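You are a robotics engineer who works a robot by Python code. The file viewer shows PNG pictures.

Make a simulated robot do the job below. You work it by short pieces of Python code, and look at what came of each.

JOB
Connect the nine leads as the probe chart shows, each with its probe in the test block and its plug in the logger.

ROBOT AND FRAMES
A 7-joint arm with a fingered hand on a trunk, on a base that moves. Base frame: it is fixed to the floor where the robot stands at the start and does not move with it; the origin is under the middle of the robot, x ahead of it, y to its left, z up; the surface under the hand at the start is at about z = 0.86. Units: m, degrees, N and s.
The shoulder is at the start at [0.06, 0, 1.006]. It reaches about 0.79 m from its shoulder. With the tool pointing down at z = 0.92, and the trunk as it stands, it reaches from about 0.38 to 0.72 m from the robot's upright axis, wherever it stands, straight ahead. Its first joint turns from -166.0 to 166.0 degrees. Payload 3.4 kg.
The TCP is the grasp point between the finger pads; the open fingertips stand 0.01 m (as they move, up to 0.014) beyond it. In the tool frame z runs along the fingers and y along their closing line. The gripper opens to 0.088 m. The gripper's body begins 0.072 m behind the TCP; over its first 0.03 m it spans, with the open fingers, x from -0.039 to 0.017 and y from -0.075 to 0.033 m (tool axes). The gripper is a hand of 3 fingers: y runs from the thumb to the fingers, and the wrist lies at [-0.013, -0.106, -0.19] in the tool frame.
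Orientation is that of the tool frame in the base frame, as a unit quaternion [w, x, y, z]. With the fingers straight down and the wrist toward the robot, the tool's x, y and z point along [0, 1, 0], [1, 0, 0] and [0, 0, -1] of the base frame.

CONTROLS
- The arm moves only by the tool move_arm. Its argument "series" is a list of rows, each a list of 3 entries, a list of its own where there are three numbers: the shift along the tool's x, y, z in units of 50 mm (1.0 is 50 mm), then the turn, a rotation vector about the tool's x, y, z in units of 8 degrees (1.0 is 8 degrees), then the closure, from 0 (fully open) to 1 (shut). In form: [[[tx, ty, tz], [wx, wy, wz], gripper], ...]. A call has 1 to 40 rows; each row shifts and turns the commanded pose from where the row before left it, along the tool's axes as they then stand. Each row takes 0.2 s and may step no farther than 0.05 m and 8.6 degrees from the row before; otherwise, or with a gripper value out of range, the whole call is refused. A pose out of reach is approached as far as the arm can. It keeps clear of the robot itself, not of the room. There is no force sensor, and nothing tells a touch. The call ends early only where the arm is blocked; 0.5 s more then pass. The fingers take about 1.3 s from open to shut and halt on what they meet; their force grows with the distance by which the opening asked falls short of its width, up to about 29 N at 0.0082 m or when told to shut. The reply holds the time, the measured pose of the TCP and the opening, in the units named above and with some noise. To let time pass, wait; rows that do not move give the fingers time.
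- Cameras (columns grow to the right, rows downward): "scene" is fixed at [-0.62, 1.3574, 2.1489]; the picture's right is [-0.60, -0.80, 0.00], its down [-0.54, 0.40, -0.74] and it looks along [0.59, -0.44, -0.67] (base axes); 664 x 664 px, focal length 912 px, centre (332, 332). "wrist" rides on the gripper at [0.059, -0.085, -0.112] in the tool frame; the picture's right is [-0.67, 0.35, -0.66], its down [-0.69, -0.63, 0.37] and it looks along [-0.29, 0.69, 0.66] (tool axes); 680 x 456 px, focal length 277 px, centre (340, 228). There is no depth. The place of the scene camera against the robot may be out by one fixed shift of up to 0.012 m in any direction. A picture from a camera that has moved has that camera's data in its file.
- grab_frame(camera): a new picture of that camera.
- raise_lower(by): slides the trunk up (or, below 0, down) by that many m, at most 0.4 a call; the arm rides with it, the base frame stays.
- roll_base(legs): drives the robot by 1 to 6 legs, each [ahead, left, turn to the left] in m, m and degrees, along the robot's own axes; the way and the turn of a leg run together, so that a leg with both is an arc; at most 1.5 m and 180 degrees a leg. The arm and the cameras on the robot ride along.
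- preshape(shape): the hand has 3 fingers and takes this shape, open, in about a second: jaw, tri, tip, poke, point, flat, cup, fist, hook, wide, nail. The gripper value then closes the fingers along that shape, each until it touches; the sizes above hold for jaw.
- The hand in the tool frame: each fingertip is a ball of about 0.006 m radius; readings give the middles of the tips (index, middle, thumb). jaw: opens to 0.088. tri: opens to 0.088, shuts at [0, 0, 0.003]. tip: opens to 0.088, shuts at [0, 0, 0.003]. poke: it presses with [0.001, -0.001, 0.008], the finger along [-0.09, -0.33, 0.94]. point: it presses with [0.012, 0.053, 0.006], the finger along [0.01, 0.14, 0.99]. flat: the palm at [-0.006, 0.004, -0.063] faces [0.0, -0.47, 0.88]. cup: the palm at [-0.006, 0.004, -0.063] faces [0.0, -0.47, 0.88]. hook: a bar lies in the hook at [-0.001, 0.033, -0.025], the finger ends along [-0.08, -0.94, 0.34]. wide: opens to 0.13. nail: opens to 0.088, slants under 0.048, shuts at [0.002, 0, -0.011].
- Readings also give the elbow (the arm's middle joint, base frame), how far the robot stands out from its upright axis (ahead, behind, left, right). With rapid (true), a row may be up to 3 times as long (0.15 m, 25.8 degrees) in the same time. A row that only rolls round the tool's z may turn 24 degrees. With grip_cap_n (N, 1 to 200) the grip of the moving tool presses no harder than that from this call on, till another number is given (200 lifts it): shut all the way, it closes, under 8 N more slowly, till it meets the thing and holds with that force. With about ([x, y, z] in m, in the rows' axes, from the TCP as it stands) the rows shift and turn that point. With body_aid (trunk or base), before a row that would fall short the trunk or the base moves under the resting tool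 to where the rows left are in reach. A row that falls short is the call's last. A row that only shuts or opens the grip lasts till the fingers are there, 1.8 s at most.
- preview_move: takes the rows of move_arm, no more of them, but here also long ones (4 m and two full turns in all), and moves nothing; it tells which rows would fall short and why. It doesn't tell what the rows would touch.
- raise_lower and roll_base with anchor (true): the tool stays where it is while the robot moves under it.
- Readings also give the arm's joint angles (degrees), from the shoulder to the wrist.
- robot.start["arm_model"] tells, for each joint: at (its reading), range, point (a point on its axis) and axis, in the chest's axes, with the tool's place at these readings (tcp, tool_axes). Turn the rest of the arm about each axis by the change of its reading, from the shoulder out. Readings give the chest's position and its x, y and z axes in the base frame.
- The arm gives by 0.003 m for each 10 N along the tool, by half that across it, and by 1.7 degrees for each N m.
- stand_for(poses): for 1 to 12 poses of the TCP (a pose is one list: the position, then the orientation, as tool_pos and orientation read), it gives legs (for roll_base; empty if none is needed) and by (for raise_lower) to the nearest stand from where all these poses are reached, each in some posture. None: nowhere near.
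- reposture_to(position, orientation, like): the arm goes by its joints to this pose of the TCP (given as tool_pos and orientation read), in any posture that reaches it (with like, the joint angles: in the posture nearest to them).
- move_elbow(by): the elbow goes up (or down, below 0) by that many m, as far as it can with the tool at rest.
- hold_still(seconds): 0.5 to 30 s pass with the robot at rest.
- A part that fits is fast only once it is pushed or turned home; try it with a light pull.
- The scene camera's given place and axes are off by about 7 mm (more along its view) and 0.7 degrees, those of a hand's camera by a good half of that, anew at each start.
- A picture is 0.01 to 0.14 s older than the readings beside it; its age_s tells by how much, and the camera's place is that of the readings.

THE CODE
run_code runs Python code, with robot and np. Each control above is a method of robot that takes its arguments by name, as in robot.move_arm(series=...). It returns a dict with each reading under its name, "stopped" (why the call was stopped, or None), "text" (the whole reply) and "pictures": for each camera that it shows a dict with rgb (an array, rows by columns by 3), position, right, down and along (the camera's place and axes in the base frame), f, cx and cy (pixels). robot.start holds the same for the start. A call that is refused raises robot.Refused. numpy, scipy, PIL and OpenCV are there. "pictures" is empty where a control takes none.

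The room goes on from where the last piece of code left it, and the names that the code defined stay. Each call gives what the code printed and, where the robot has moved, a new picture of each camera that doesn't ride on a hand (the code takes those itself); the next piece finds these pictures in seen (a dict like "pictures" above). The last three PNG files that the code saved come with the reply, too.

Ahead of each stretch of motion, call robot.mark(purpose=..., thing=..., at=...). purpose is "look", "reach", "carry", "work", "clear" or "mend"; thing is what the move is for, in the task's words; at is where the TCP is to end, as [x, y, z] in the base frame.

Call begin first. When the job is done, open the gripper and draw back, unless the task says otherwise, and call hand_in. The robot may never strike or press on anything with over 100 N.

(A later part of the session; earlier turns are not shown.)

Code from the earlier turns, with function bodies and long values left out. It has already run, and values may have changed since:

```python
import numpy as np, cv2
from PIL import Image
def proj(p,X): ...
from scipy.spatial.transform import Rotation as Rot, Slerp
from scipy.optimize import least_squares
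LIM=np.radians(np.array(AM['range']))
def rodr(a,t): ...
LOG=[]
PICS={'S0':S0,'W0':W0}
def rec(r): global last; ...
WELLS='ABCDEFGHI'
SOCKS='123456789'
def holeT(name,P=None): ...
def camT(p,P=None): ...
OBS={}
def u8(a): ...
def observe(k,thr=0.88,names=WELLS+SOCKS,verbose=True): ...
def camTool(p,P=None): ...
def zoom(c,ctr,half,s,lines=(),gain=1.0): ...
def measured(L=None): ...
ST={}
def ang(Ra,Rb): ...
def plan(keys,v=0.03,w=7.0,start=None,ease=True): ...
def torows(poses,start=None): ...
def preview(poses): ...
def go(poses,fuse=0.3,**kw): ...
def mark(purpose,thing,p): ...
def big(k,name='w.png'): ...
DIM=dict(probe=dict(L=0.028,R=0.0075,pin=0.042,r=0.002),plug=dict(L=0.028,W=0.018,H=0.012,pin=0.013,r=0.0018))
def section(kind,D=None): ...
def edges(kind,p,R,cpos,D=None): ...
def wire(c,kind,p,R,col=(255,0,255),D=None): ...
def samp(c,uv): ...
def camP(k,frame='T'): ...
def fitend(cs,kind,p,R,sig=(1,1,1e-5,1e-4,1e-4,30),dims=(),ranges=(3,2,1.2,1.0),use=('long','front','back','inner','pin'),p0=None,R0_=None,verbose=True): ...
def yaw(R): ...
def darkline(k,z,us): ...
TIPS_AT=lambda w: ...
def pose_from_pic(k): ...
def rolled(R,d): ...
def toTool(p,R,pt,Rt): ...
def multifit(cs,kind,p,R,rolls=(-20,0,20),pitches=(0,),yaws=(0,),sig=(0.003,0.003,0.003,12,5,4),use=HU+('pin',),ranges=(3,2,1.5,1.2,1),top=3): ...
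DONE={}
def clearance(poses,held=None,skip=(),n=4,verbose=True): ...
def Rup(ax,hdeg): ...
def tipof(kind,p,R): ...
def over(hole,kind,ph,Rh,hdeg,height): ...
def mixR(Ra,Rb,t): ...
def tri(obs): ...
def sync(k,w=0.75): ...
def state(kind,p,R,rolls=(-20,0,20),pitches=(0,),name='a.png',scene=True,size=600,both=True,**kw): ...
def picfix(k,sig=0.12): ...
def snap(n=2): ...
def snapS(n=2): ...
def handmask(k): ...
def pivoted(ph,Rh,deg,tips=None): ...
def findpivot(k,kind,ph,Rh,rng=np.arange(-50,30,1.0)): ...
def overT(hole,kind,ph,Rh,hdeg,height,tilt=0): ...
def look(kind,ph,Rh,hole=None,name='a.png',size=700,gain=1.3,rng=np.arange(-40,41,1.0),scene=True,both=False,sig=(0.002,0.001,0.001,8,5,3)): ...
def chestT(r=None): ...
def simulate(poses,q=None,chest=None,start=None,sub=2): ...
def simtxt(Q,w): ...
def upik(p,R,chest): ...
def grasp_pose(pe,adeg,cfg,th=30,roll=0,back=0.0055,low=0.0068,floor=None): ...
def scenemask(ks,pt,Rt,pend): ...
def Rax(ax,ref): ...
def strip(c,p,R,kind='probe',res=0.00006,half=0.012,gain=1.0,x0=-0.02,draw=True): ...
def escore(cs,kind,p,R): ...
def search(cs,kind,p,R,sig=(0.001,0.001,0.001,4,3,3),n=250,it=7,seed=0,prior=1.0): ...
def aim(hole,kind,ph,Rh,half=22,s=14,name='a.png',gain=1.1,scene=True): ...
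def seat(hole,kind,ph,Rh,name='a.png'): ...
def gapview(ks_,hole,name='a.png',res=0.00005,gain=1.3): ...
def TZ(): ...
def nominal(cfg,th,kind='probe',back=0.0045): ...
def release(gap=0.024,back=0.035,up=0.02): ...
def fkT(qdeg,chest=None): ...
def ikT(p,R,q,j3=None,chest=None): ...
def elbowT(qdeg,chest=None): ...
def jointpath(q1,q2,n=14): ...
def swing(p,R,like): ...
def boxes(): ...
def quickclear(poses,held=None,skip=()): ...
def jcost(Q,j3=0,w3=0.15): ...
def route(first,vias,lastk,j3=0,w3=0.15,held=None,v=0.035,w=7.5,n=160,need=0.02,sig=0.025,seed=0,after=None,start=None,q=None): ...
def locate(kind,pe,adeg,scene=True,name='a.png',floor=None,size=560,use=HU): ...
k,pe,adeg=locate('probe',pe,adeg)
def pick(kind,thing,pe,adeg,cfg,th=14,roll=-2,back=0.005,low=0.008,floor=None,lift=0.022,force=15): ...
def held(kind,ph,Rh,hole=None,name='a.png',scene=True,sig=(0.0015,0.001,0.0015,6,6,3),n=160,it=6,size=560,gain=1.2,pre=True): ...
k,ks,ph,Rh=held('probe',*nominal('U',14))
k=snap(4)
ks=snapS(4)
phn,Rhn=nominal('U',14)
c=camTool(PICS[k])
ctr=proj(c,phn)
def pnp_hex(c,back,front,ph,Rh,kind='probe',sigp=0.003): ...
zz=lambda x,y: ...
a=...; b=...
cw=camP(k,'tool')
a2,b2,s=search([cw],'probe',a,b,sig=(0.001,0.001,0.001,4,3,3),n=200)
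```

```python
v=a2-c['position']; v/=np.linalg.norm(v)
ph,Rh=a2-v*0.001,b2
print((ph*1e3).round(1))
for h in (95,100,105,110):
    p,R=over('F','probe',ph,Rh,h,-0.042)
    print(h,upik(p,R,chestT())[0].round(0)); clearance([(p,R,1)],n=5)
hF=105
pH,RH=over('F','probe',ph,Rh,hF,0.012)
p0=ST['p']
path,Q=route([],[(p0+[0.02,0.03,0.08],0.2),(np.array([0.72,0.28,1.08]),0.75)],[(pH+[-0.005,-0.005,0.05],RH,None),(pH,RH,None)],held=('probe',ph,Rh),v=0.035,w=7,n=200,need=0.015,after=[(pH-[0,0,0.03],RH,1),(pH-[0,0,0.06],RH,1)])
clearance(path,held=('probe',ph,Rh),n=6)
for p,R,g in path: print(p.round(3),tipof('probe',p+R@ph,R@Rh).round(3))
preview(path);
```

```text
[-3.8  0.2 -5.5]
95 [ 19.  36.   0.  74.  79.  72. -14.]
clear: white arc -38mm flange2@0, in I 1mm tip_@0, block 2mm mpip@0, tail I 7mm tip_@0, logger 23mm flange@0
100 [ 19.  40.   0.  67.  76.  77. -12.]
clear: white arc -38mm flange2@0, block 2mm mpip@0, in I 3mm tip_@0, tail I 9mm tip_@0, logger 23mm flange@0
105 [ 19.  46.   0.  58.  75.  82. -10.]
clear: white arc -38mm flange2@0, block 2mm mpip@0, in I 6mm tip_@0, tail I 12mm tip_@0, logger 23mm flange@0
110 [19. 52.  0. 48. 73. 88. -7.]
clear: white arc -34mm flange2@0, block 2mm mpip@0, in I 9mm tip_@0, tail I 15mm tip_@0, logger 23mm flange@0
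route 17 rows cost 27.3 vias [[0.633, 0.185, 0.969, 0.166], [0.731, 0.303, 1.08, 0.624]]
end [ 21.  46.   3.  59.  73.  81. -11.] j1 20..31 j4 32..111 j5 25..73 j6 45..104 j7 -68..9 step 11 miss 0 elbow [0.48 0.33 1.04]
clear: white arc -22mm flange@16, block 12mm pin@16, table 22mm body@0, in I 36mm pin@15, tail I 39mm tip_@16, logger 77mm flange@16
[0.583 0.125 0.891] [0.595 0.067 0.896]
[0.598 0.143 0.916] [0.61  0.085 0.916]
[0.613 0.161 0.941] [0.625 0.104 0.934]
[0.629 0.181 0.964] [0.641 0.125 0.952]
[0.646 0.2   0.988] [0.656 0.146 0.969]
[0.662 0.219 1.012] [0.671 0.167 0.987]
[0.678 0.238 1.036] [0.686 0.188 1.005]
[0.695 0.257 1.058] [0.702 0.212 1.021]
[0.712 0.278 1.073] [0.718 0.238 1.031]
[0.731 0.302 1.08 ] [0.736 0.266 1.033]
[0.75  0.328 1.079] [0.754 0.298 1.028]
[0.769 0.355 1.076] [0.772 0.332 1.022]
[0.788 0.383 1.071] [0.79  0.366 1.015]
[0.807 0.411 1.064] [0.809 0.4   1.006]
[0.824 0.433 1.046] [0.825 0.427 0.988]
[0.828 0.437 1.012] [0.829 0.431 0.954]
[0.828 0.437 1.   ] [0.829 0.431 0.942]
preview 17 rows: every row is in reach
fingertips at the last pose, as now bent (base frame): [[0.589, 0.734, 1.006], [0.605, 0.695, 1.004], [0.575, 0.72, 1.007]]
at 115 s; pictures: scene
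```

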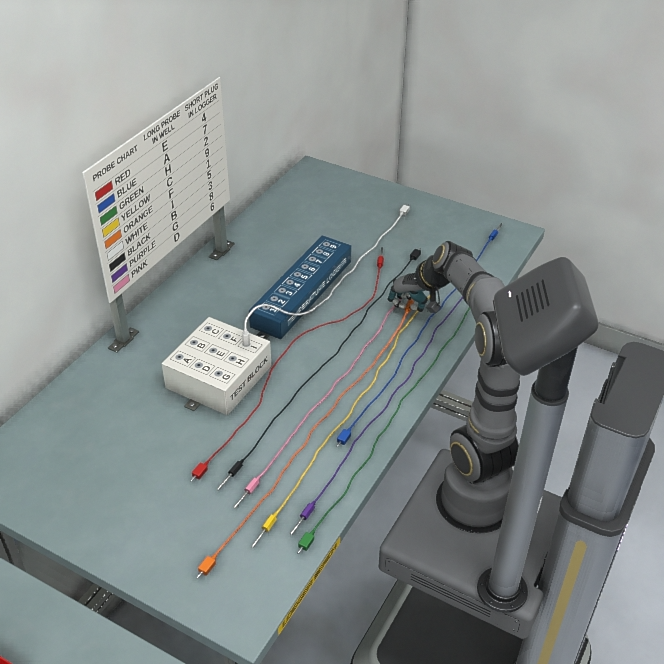

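```python
R0=ST['R']
path=plan([(np.array([0.633,0.185,0.975]),mixR(R0,RH,0.17),None),(np.array([0.735,0.303,1.095]),mixR(R0,RH,0.63),None),(pH+[-0.006,-0.008,0.055],RH,None),(pH,RH,None)],v=0.035,w=7)
print(simtxt(*simulate(path)))
mark('carry','orange probe',pH)
go(path)
k,ks,ph1,Rh1=held('probe',ph,Rh,'F',pre=True)
big(k)
```

```text
end [20. 41. -0. 65. 86. 82. -5.] j1 20..32 j4 34..104 j5 37..86 j6 59..105 j7 -73..6 step 10 miss 0
rows 18 err mm [-114.9 -159.7   84.2] deg [-41.65  -7.77   0.09] t 118.4 stopped None tcpT [0.712  0.2768 1.0854] gap 0.0061 q [33.2, 43.2, -10.0, 12.3, 53.1, 111.4, -3.1] baseT [0.222 0.398] 0.2 chest z 0.8778
time: 118.4
tool_pos: [0.5364, 0.5439, 1.0854]
orientation: [-0.298, 0.51, 0.802, 0.082]
finger_gap: 0.0061
shape: nail
fingertips: [[0.0045, 0.0069, -0.0101], [-0.0069, -0.0025, -0.0487], [0.0025, -0.0116, -0.0116]]
joint angles: [33.2, 43.2, -10.0, 12.3, 53.1, 111.4, -3.1]
elbow: [0.2897, 0.4421, 1.044]
out of reach, approached as far as the arm can: row 10 (row 10: the arm is stretched; short by 0.019 m and 4.0 degrees)
joints allow a turn about the tool's z of: [10.0, 0.0]
trunk travel left (down, up): [-0.352, 0.238]
robot x, y, heading: [0.0399, 0.4537, 24.4]
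stands out: [0.539, 0.275, 0.269, 0.307]
chest position: [0.0379, 0.4569, 0.8778]
chest axes: [[0.9115, 0.4112, 0.0001], [-0.4112, 0.9115, -0.0001], [-0.0002, 0.0, 1.0]]
  in hand [-0.9 -0.8 -3.7] [-0.816  0.281  0.506] tip [-46.6  14.9  24.6] score 43
  in hand [-1.7  1.1 -3.8] [-0.855  0.345  0.386] tip [-49.6  20.4  17.8] score 61
W42 S31 rings 7 pic-cmd [ 0.1  0.3 -0.2] axis [ 0.233 -0.467 -0.853] tip - hole [-101.1 -183.   108.7]
at 118 s; pictures: scene, a.png, w.png
```

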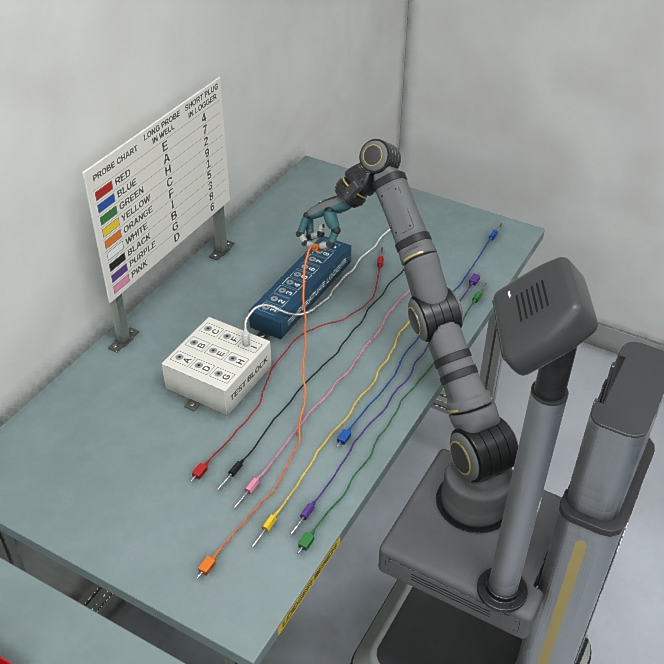

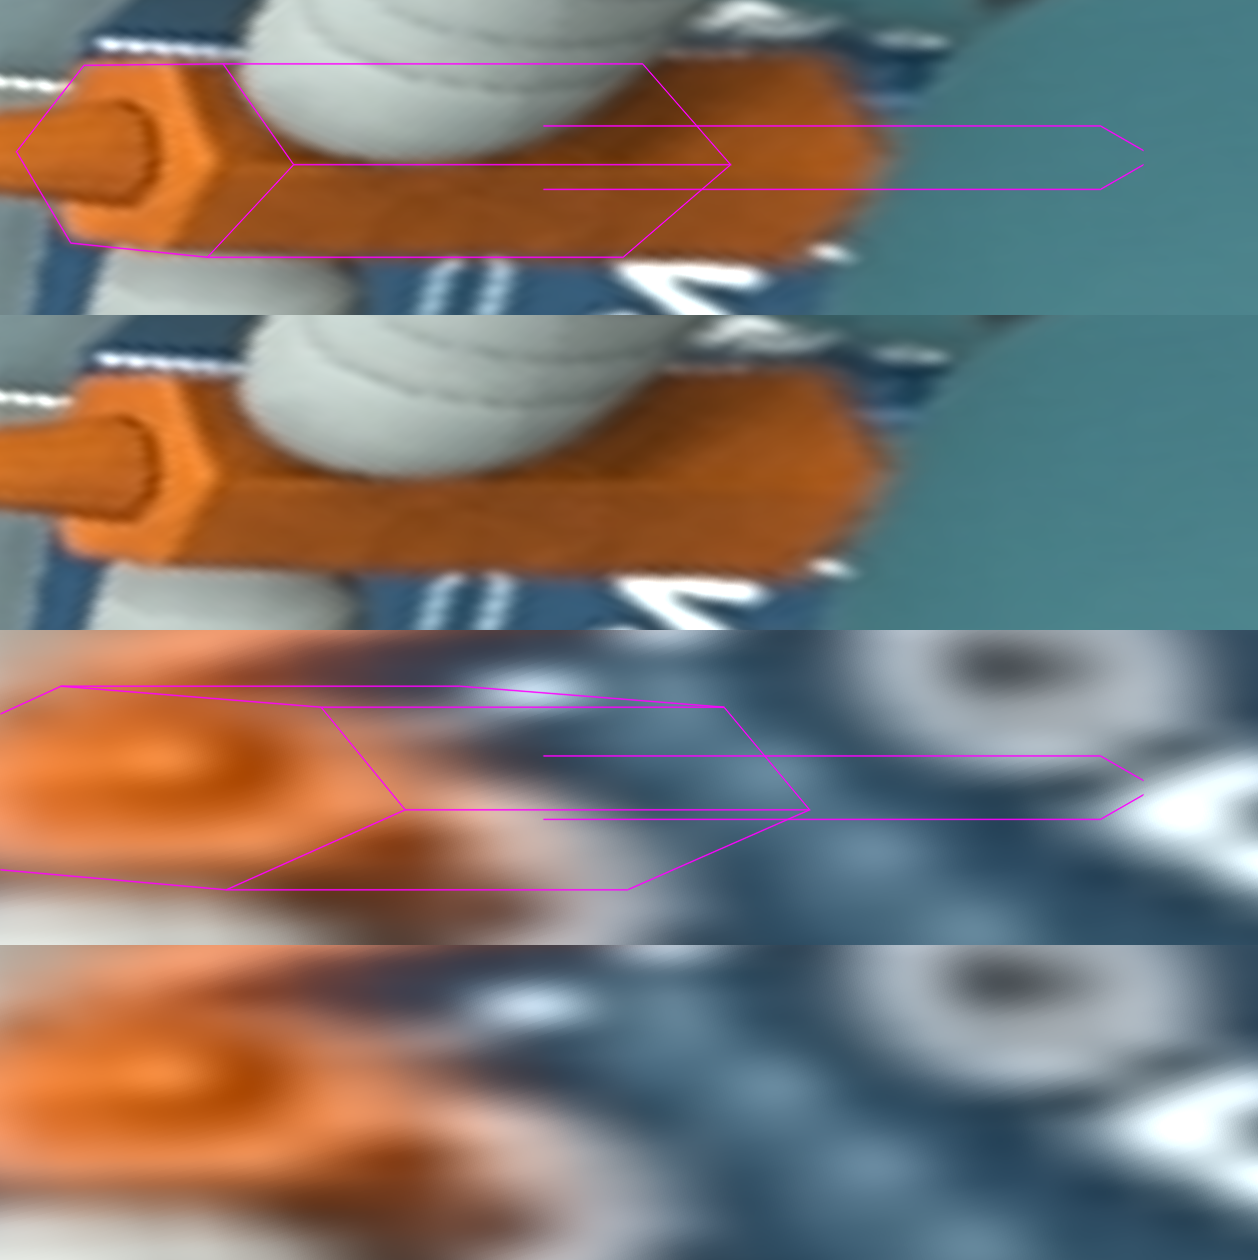

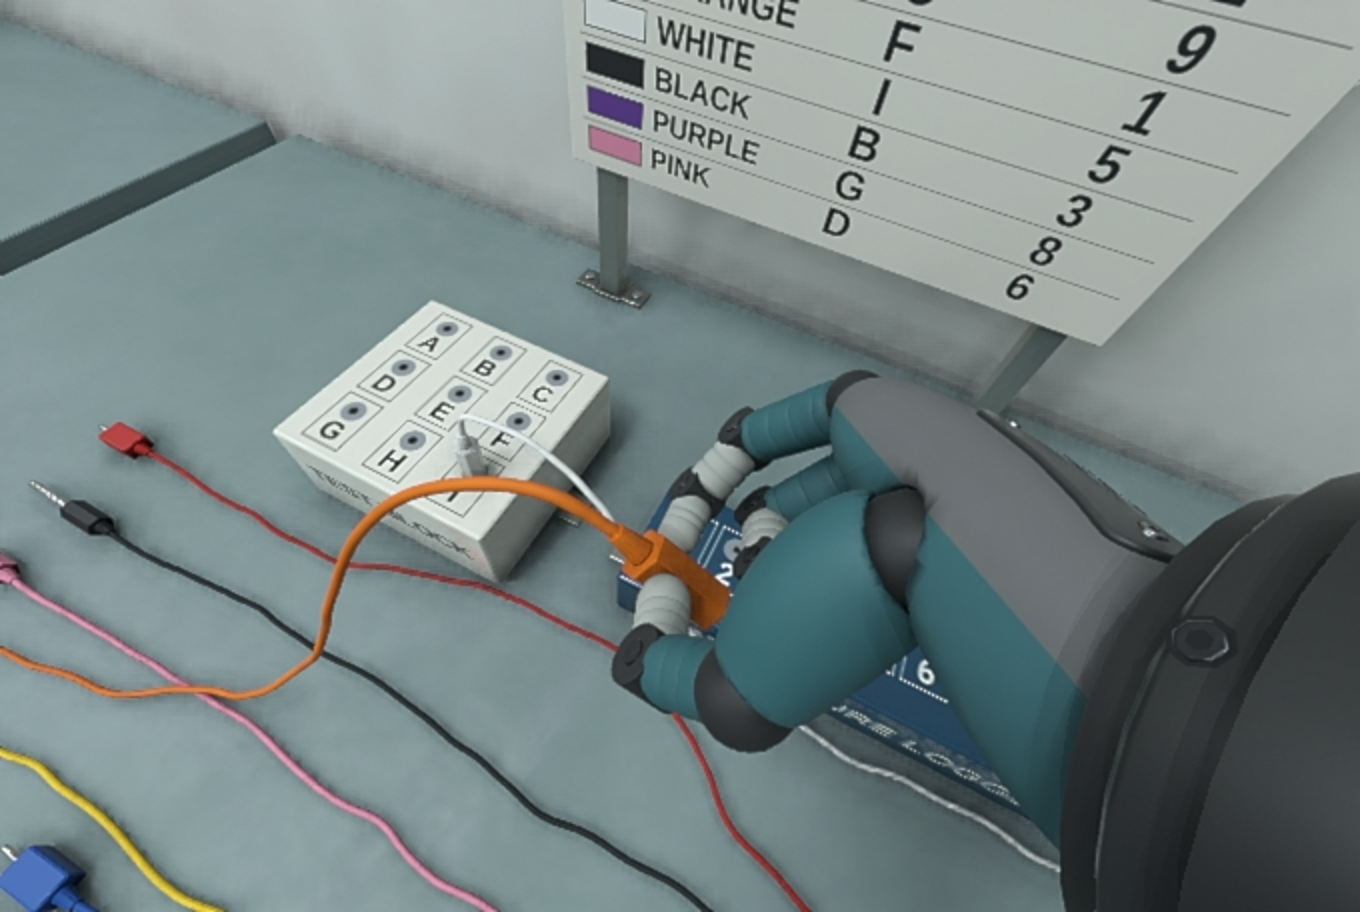

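```python
print({kk:(v if kk not in('joints',) else '...') for kk,v in robot.start['arm_model'].items()})
cw=camP(k,'tool'); c=camTool(PICS[k])
a2,b2,s=search([cw],'probe',ph,Rh,sig=(0.001,0.001,0.001,6,4,4),n=250)
print((a2*1e3).round(1),b2[:,0].round(3),s)
ctr=proj(c,ph)
Image.fromarray(np.hstack([zoom(c,ctr,50,7,wire(c,'probe',a2,b2),1.2),zoom(c,ctr,50,7,wire(c,'probe',ph,Rh),1.2)])).save('a.png')
print([ (L['gap'],L['tips'][0],L['tips'][2]) for L in LOG[-14:]])
```

```text
{'at': [-17.68, 0.39, -11.0, 85.64, -4.69, 57.26, 7.94], 'range': [[-164.0, 164.0], [-84.0, 118.0], [-147.0, 147.0], [2.0, 147.0], [-164.0, 164.0], [-115.0, 115.0], [-172.0, 172.0]], 'point': [[0.0603, -0.0005, -0.1532], [0.0604, -0.0006, 0.0003], [0.0609, -0.0005, 0.0784], [0.0962, 0.0037, 0.2605], [0.1924, 0.015, 0.3015], [0.4016, 0.0396, 0.316], [0.4437, 0.0396, 0.2601]], 'axis': [[-0.0004, 0.0006, -1.0], [-0.3038, 0.9527, 0.0007], [0.0069, 0.0015, 1.0], [-0.1164, 0.9932, -0.0006], [0.9908, 0.1161, 0.069], [-0.1104, 0.9905, -0.0821], [0.6014, 0.0008, -0.799]], 'slides': [False, False, False, False, False, False, False], 'tcp': [0.5074, 0.0524, 0.1262], 'tool_axes': [[0.0, 1.0, 0.001], [1.0, 0.0, -0.0006], [-0.0006, 0.001, -1.0]]}
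[-3.7  0.5 -4.8] [-0.973  0.191  0.127] 67.42189727740669
[(0.0054, [0.0028, 0.0073, -0.0098], [0.0024, -0.0117, -0.0109]), (0.0062, [0.0028, 0.0073, -0.0098], [0.0028, -0.0131, -0.0109]), (0.006, [0.0028, 0.0073, -0.0098], [0.0024, -0.0121, -0.0108]), (0.006, [0.0028, 0.0073, -0.0098], [0.0024, -0.0121, -0.0108]), (0.0058, [0.0028, 0.0073, -0.0098], [0.0024, -0.0121, -0.0108]), (0.0057, [0.0028, 0.0073, -0.0098], [0.001, -0.013, -0.0114]), (0.0057, [0.0028, 0.0073, -0.0098], [0.001, -0.013, -0.0114]), (0.0057, [0.0028, 0.0073, -0.0098], [0.001, -0.013, -0.0114]), (0.0048, [0.0043, 0.0077, -0.0094], [0.0043, -0.0127, -0.0109]), (0.0248, [0.001, 0.0191, -0.0097], [0.0021, -0.0194, -0.0111]), (0.0223, [0.0022, 0.0166, -0.0106], [0.0026, -0.0183, -0.0108]), (0.0107, [0.0025, 0.0089, -0.0113], [0.0022, -0.0145, -0.0115]), (0.0073, [0.0051, 0.0077, -0.0102], [0.0011, -0.0122, -0.0119]), (0.0061, [0.0045, 0.0069, -0.0101], [0.0025, -0.0116, -0.0116])]
at 118 s; pictures: a.png
```

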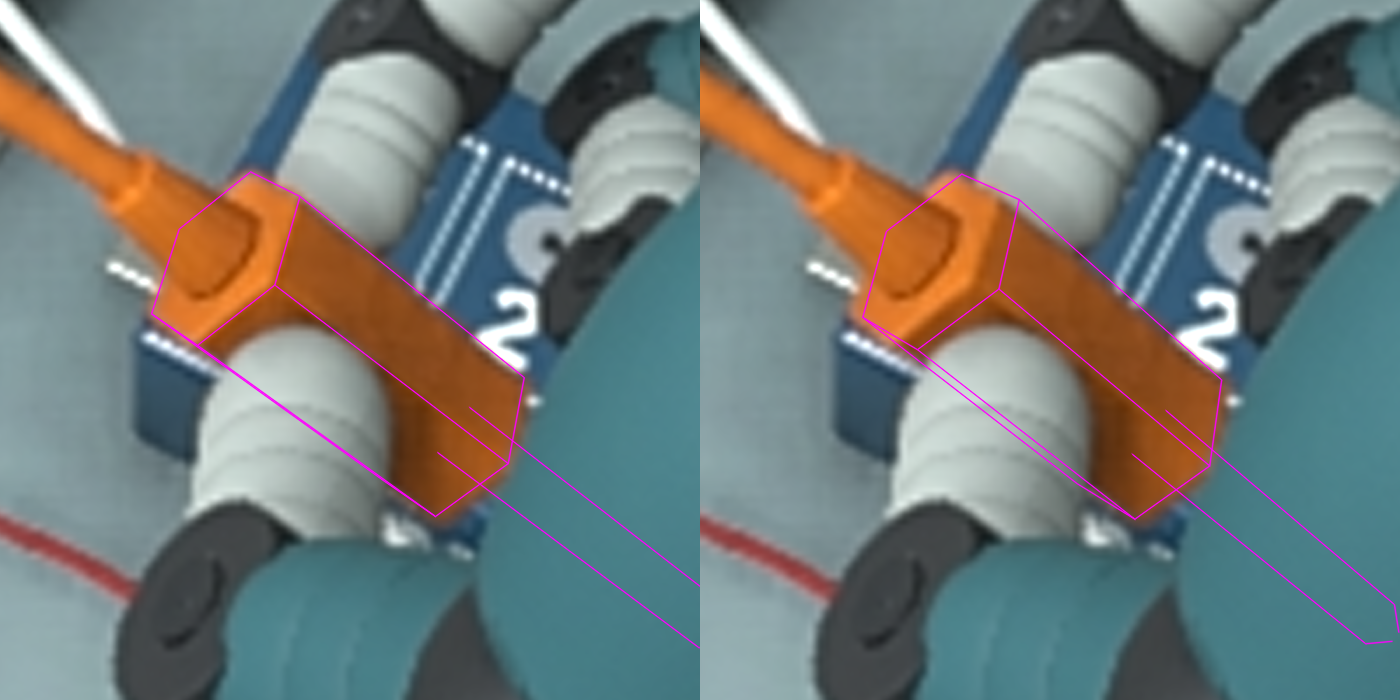

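```python
_R0=Rot.from_matrix(np.array(robot.start['arm_model']['tool_axes']).T).as_matrix()
def fk(q,full=False,AX=AX.copy(),PT=PT.copy(),q0=q0.copy(),TCP0=TCP0.copy(),R0=_R0):
    R=np.eye(3); t=np.zeros(3); ax=[];pt=[]
    for i in range(7):
        ax.append(R@AX[i]); pt.append(R@PT[i]+t)
        Ri=rodr(AX[i],q[i]-q0[i]); t=R@(PT[i]-Ri@PT[i])+t; R=R@Ri
    p=R@TCP0+t; Rt=R@R0
    return (p,Rt,np.array(ax),np.array(pt)) if full else (p,Rt)
R0=_R0
pf,Rf=fkT(last['joint angles']); print((pf-ST['p'])*1e3,ang(Rf,ST['R']))
# which short global names do my helpers read?
import builtins,types
used=set()
def names_of(co):
    s=set(co.co_names)
    for x in co.co_consts:
        if isinstance(x,types.CodeType): s|=names_of(x)
    return s
import dis
def gl(co):
    s={i.argval for i in dis.get_instructions(co) if i.opname in('LOAD_GLOBAL','LOAD_NAME')}
    for x in co.co_consts:
        if isinstance(x,types.CodeType): s|=gl(x)
    return s
for n_,f_ in list(globals().items()):
    if isinstance(f_,types.FunctionType) and f_.__globals__ is globals(): used|=gl(f_.__code__)
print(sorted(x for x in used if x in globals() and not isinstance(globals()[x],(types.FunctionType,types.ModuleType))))
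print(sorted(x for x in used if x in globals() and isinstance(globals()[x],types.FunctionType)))
ph,Rh=a2-0.001*(a2-c['position'])/np.linalg.norm(a2-c['position']),b2
for h in (100,105):
    p,R=over('F','probe',ph,Rh,h,-0.042)
    print(h,upik(p,R,chestT())[0].round(0)); clearance([(p,R,1)],n=5)
pH,RH=over('F','probe',ph,Rh,hF,0.012)
path,Q=route([],[(np.array([0.76,0.34,1.085]),0.55)],[(pH+[-0.006,-0.008,0.05],RH,None),(pH,RH,None)],held=('probe',ph,Rh),v=0.03,w=7,n=120,need=0.015,sig=0.012,after=[(pH-[0,0,0.03],RH,1),(pH-[0,0,0.06],RH,1)])
clearance(path,held=('probe',ph,Rh),n=6)
for (p,R,g),q in zip(path,Q): print(p.round(3),tipof('probe',p+R@ph,R@Rh).round(3),q.round(0))
preview(path);
```

```text
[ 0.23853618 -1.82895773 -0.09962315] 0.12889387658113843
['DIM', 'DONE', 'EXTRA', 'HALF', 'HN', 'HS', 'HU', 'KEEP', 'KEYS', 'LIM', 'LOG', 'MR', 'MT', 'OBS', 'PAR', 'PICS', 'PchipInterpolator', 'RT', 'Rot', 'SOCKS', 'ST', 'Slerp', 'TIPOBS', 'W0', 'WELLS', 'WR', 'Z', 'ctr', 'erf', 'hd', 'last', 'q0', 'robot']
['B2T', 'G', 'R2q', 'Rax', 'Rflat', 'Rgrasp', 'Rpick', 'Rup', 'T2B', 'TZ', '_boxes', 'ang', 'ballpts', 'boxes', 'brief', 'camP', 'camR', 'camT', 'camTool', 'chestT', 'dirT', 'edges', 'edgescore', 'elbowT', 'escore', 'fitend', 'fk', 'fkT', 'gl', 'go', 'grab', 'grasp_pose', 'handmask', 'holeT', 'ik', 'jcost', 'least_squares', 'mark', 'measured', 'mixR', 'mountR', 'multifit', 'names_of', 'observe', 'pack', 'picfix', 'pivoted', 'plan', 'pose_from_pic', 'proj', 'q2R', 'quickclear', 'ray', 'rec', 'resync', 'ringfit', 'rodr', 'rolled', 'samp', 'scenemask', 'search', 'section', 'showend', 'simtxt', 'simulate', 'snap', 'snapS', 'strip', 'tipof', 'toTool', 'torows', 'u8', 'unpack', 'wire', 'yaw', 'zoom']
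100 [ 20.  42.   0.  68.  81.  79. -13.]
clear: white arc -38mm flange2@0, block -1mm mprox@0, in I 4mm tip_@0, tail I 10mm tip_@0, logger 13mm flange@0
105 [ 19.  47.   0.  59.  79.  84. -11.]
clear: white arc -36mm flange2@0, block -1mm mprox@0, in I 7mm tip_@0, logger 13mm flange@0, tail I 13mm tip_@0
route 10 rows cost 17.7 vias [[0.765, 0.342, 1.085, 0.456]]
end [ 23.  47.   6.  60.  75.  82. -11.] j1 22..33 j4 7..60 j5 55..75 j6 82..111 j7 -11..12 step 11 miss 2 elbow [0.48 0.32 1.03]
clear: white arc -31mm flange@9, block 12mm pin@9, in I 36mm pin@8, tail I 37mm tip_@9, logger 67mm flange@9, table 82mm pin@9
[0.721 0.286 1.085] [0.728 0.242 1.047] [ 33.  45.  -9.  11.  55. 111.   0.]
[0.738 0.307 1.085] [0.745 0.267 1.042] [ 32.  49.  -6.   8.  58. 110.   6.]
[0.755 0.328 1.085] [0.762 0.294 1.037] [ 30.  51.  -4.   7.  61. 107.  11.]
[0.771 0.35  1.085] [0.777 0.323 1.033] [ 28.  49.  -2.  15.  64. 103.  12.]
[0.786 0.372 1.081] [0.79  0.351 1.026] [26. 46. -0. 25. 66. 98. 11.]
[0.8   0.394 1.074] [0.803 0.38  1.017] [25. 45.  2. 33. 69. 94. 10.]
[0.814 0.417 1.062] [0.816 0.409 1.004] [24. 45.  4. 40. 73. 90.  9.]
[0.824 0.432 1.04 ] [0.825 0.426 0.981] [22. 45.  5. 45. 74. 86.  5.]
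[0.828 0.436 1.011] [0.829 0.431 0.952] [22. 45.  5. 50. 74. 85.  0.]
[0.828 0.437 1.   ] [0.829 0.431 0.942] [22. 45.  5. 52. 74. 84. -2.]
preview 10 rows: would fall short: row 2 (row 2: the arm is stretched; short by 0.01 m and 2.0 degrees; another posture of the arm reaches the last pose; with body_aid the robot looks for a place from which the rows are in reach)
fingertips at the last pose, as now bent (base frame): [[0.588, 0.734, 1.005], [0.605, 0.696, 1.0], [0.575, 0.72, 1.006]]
at 118 s; pictures: scene
```

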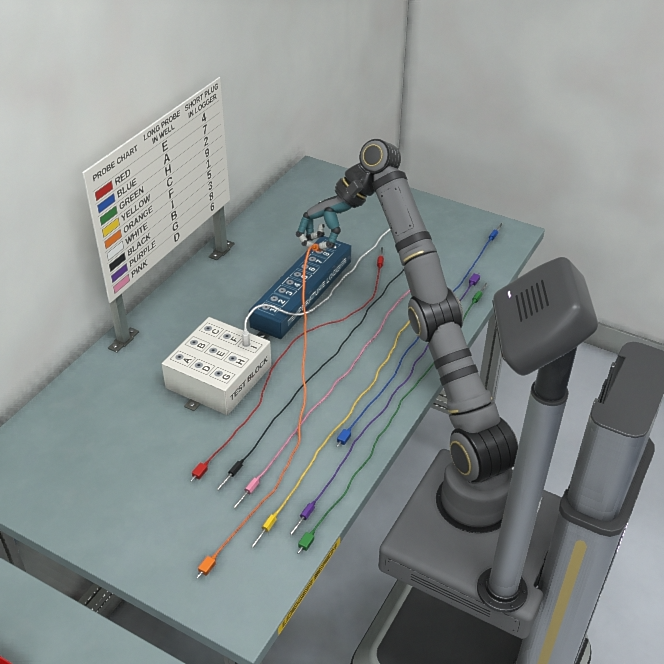

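```python
def jcost(Q,j3=0,w3=0.15):
    m=np.minimum(Q-np.degrees(LIM[:,0]),np.degrees(LIM[:,1])-Q).min(0)
    return np.clip([10,10,10,4,14,10,8]-m,0,None).sum()*0.6+np.clip(12-Q[:,5].min(),0,None)*0.6+w3*max(0,abs(Q[-1,2]-j3)-8)+0.5*max(0,np.abs(np.diff(Q,axis=0)).max()-15)+0.3*max(0,np.abs(Q[:,1]).max()-58)+0.5*np.clip(28-Q[:,3],0,None).max()+0.1*np.clip(28-Q[:,3],0,None).sum()
def okgo(path,**kw):
    r=robot.preview_move(series=torows(path[:40]))
    if 'every row is in reach' not in r['text']: print('NOT RUN:',r['text']); return False
    return go(path,**kw)
path=plan([(np.array([0.752,0.335,1.08]),mixR(ST['R'],RH,0.62),None),(pH+[-0.008,-0.010,0.048],RH,None),(pH,RH,None)],v=0.03,w=7)
Q,ms=simulate(path); print(simtxt(Q,ms),Q[:,3].round(0))
clearance(path,held=('probe',ph,Rh),n=6)
mark('carry','orange probe',pH)
if okgo(path):
    k,ks,ph1,Rh1=held('probe',ph,Rh,'F',pre=False,sig=(0.001,0.001,0.001,5,4,3))
    big(k)
```

```text
end [ 18.  87.   7. -25.  71.  95.  32.] j1 18..34 j4 -25..8 j5 55..71 j6 95..113 j7 1..33 step 6 miss 0 [  8.   8.   4.  -1.  -6. -10. -13. -15. -16. -19. -23. -25.]
clear: white arc -31mm flange@11, block 12mm pin@11, in I 35mm pin@10, tail I 37mm pin@9, logger 67mm flange@11, table 82mm pin@11
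rows 12 err mm [ 0.2 -1.   0.1] deg [-0.14  0.2   0.23] t 121.7 stopped None tcpT [0.828 0.436 1.001] gap 0.006 q [23.2, 45.7, 7.2, 51.3, 72.7, 84.1, -1.0] baseT [0.222 0.398] 0.2 chest z 0.8782
  in hand [-2.8 -0.8 -7. ] [-0.989  0.144  0.022] tip [-58.2   7.3  -5.8] score 136
  in hand [-1.9 -0.6 -5.9] [-0.978  0.18   0.103] tip [-56.6   9.4  -0.1] score 97
W43 S32 rings 1 pic-cmd [ 0.2 -0.6 -0.4] axis [-0.023 -0.118 -0.993] tip - hole [-1.4 -9.  12.8]
at 122 s; pictures: scene, a.png, w.png
```

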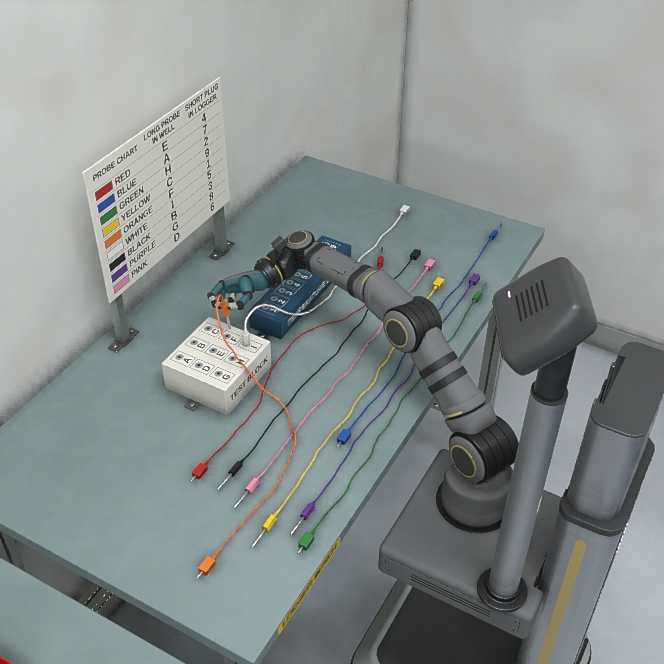

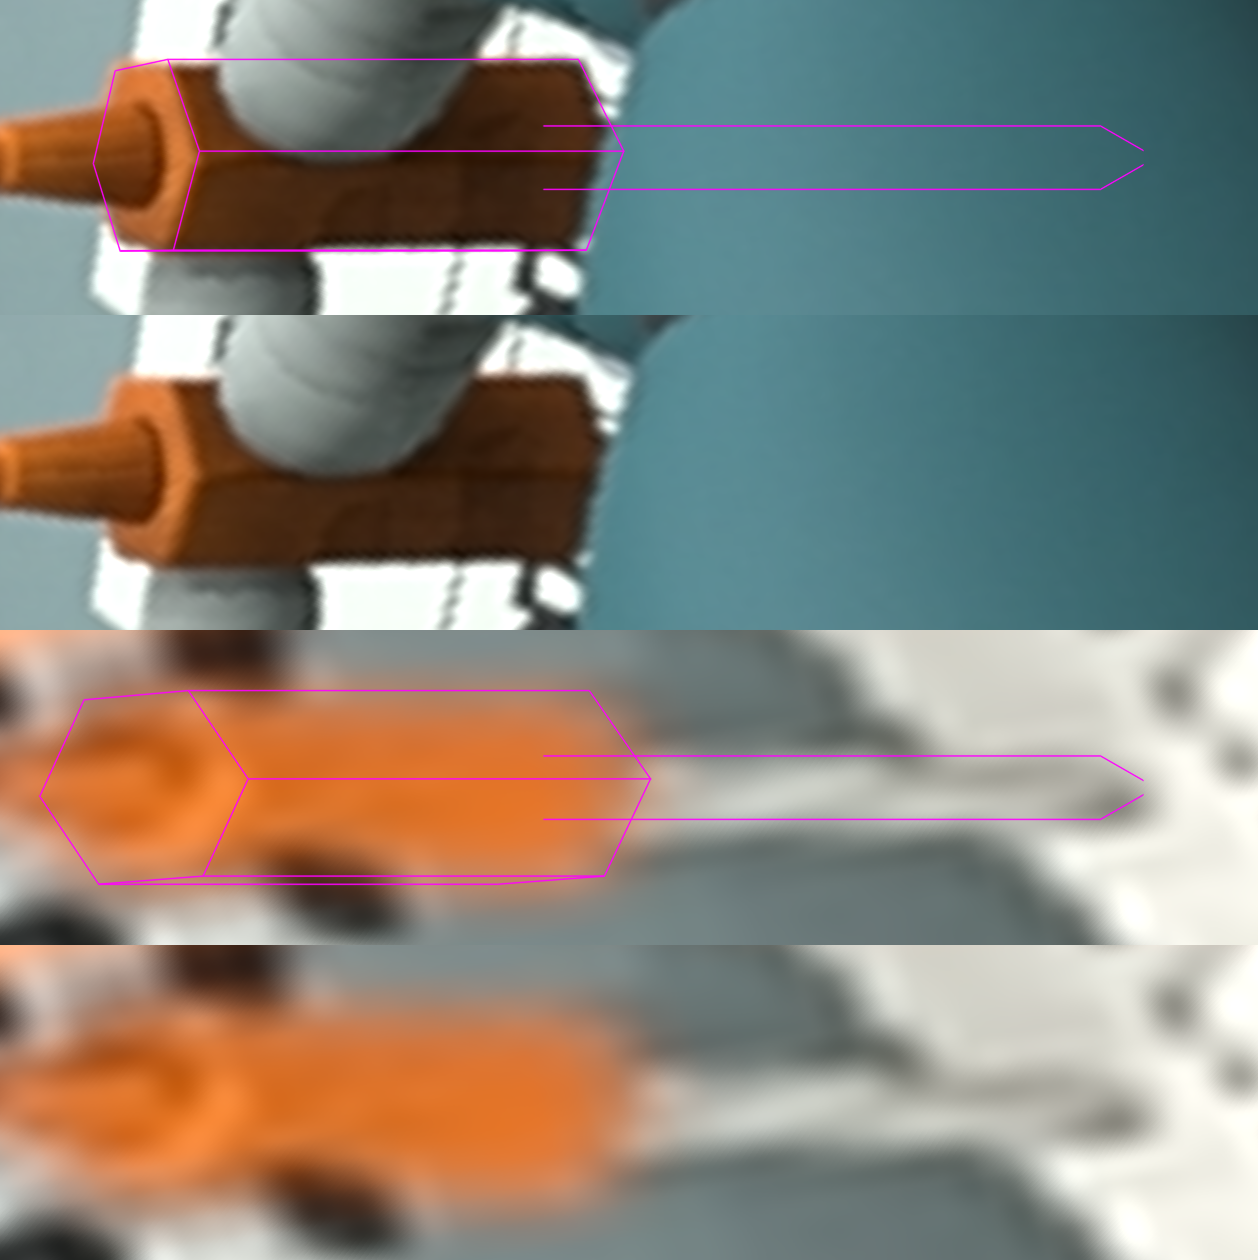

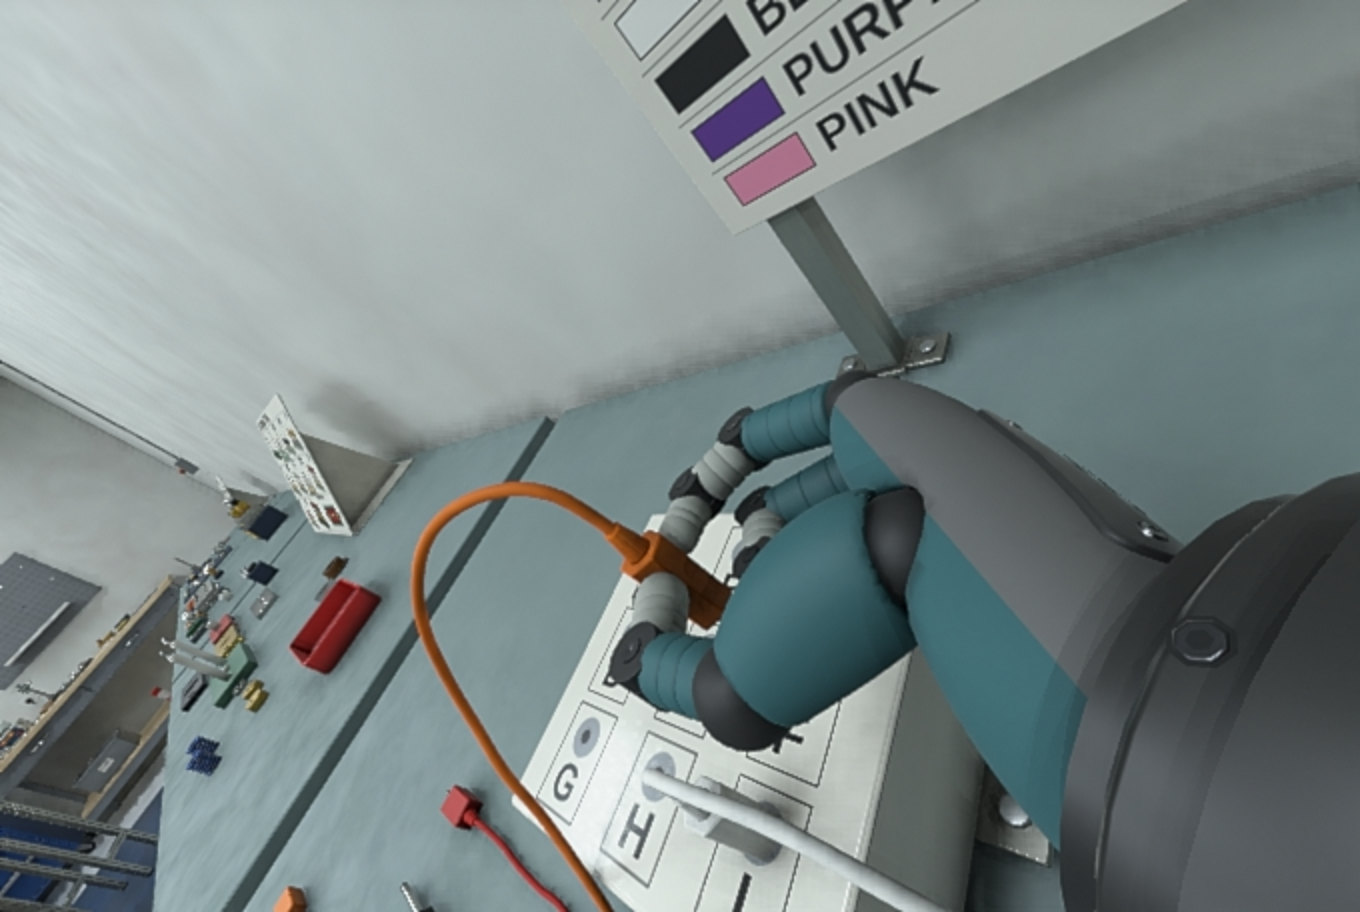

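```python
def refine(k,ks,kind,ph,Rh,hole=None,sig=(0.001,0.001,0.001,3,2,2),n=200,it=6,ws=2,name='a.png',gain=1.2,seeds=(0,1,2)):
    pt,Rt=pose_from_pic(k); cw=camP(k); cs=scenemask(ks,pt,Rt,pt+Rt@ph); cams=[cw]+[cs]*ws
    out=[search(cams,kind,pt+Rt@ph,Rt@Rh,sig=sig,n=n,it=it,seed=s) for s in seeds]
    for p5,R5,s in out:
        a,b=toTool(p5,R5,pt,Rt); print('  in hand',(a*1e3).round(1),b[:,0].round(3),'tip',(tipof(kind,a,b)*1e3).round(1),'score',round(s),('tip - hole %s'%((tipof(kind,p5,R5)-holeT(hole))*1e3).round(1)) if hole else '')
    p5,R5,s=max(out,key=lambda t:t[2]); a,b=toTool(p5,R5,pt,Rt)
    res=0.00007 if kind=='probe' else 0.00006
    Image.fromarray(np.vstack([strip(c,p5,R5,kind,res=res,half=0.011,gain=gain,draw=d,x0=-0.024) for c,d in [(cw,True),(cw,False),(cs,True),(cs,False)]])).save(name)
    return a,b
ks=snapS(8)
ph2,Rh2=refine(k,ks,'probe',ph1,Rh1,'F')
pt,Rt=pose_from_pic(k); cs=camT(PICS[ks]); H=holeT('F'); t=np.linspace(0,2*np.pi,40); circ=np.stack([np.cos(t),np.sin(t),0*t],1)
L=wire(cs,'probe',pt+Rt@ph2,Rt@Rh2)+[(proj(cs,holeT(h_)+0.008*circ),(0,255,255)) for h_ in 'BCEF']
Image.fromarray(np.hstack([zoom(cs,proj(cs,H+[0,0,0.025]),28,12,L),zoom(cs,proj(cs,H+[0,0,0.025]),28,12)])).save('b.png')
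```

```text
in hand [-2.9 -0.9 -7.2] [-0.991  0.136  0.015] tip [-58.4   6.8  -6.3] score 175 tip - hole [-1.8 -9.7 12.8]
  in hand [-3.  -0.8 -7.1] [-0.991  0.136  0.01 ] tip [-58.4   6.8  -6.6] score 174 tip - hole [-1.7 -9.9 12.8]
  in hand [-3.  -0.8 -7.1] [-0.99   0.14   0.013] tip [-58.4   7.   -6.4] score 174 tip - hole [-1.5 -9.7 12.8]
at 122 s; pictures: a.png, b.png
```

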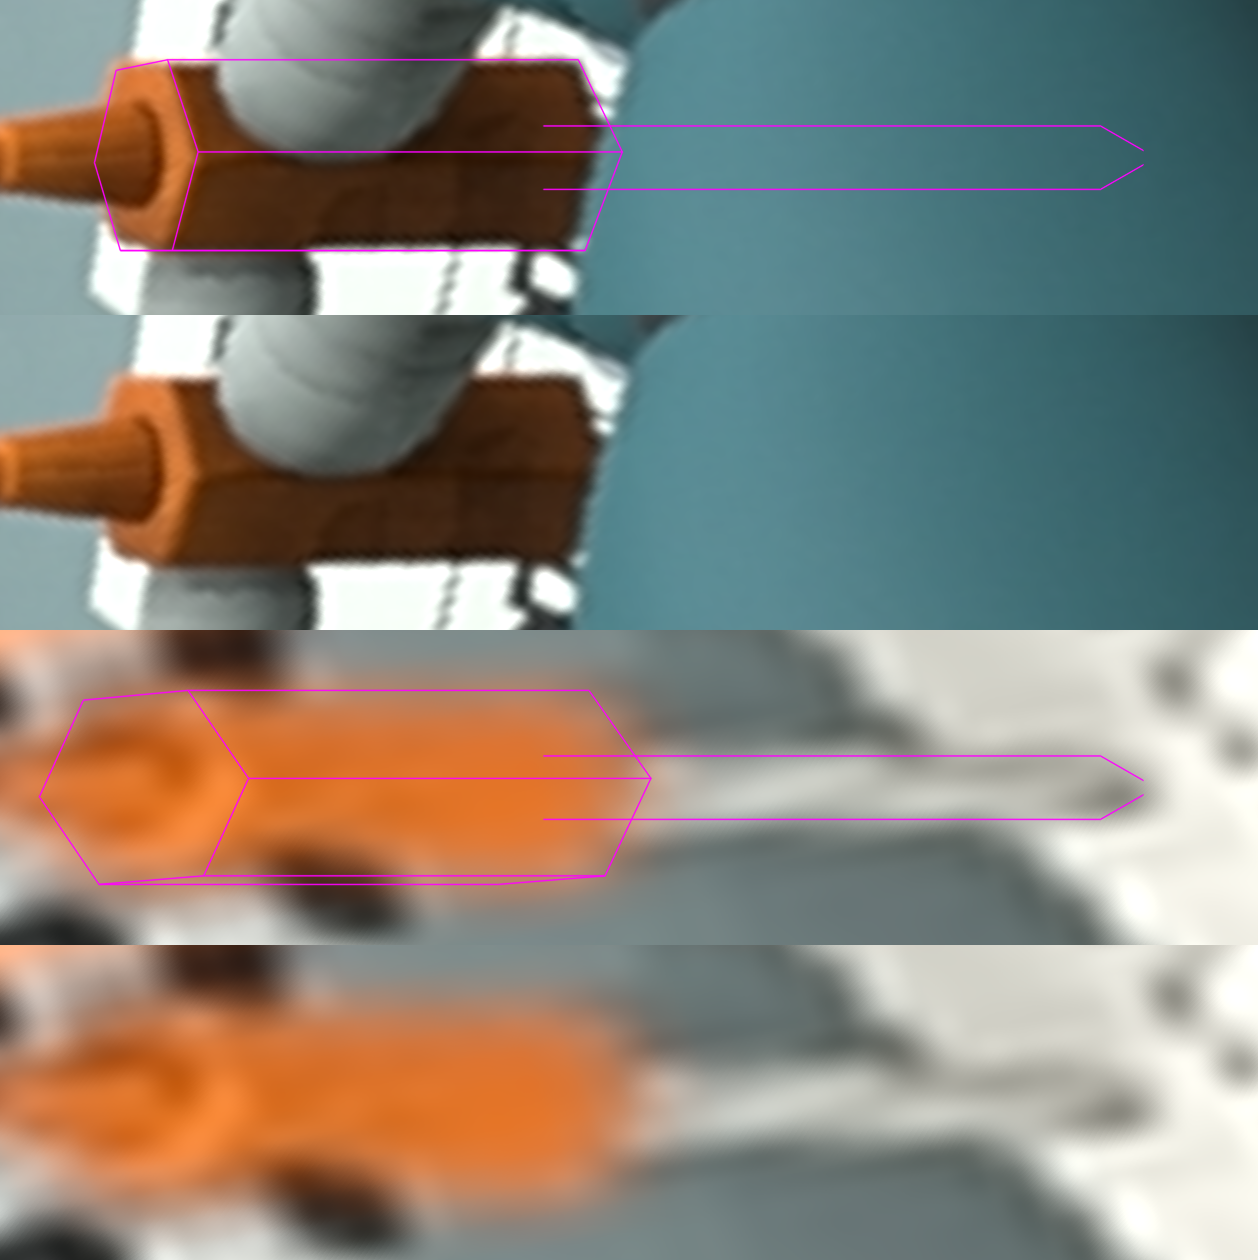

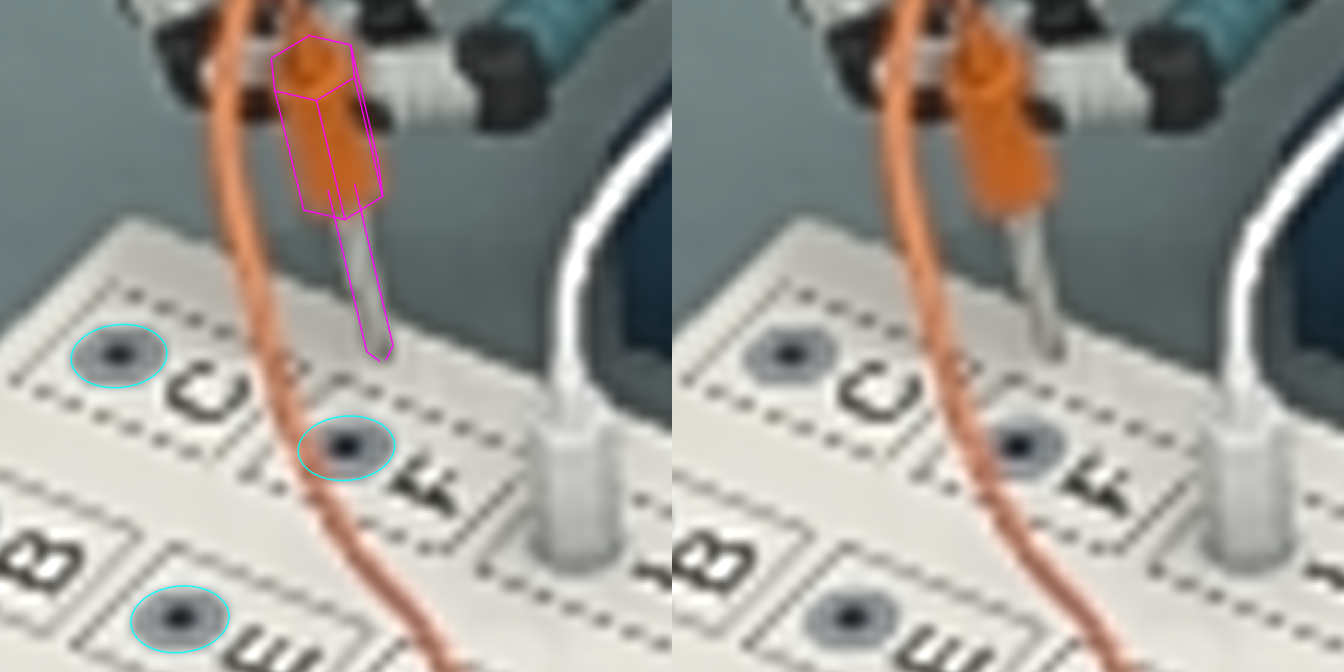

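```python
picfix(k); print('ring fix',(PICS[k]['dT']*1e3).round(1),((pose_from_pic(k)[0]-ST['p'])*1e3).round(1))
ph2,Rh2=refine(k,ks,'probe',ph2,Rh2,'F',seeds=(0,1))
sync(k,1.0)
ph,Rh=ph2,Rh2
def steeper(ph,Rh,d):
    """the held end after the hand has been pitched up by d about the pinch"""
    a,b=pivoted(ph,Rh,d)
    return (a,b) if (b[2,0]-Rh[2,0])*d>=0 else pivoted(ph,Rh,-d)
p1,R1=overT('F','probe',ph,Rh,hF,0.003,tilt=4)
print((p1-ST['p'])*1e3,ang(R1,ST['R']),(R1@Rh)[:,0])
for d in (0,8,14,18): 
    pp,RR=over('F','probe',*steeper(ph,Rh,d),hF,-0.042); clearance([(pp,RR,1)],n=5)
mark('carry','orange probe',p1)
go(plan([(p1,R1,None)],v=0.008,w=3),fuse=0.2)
k=aim('F','probe',ph,Rh)
```

```text
ring fix [-0.1  0.7  1.5] [ 0.2 -0.4  0.6]
  in hand [-2.9 -0.8 -7. ] [-0.991  0.134  0.017] tip [-58.4   6.7  -6. ] score 167 tip - hole [-1.9 -9.2 13.7]
  in hand [-3.  -0.8 -7. ] [-0.99   0.139  0.01 ] tip [-58.4   7.   -6.5] score 168 tip - hole [-1.4 -9.5 13.7]
[-1.10139507  5.8625391  -9.8869477 ] 4.200181676605952 [ 0.0180543  -0.06737958 -0.99756405]
clear: white arc -35mm flange2@0, logger -11mm wrist@0, block -4mm mprox@0, in I 7mm tip_@0, tail I 13mm tip_@0
clear: white arc -36mm flange2@0, block 0mm mpip@0, in I 6mm tip_@0, logger 11mm flange@0, tail I 13mm tip_@0
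clear: white arc -38mm flange2@0, block 2mm mpip@0, in I 6mm tip_@0, tail I 12mm tip_@0, logger 22mm flange@0
clear: white arc -38mm flange2@0, block 4mm mpip@0, in I 5mm tip_@0, tail I 12mm tip_@0, logger 29mm flange@0
rows 2 err mm [-0.2  0.  -1.2] deg [ 0.15  0.03 -0.1 ] t 122.6 stopped None tcpT [0.8271 0.4417 0.9898] gap 0.006 q [24.3, 45.1, 9.3, 57.3, 76.4, 82.5, -7.5] baseT [0.222 0.398] 0.2 chest z 0.8782
W44 rings ['G'] pic-cmd [ 0.   0.5 -0.9] tip - hole [-0.1  0.7  1.8]
at 123 s; pictures: scene, a.png, strip.png
```

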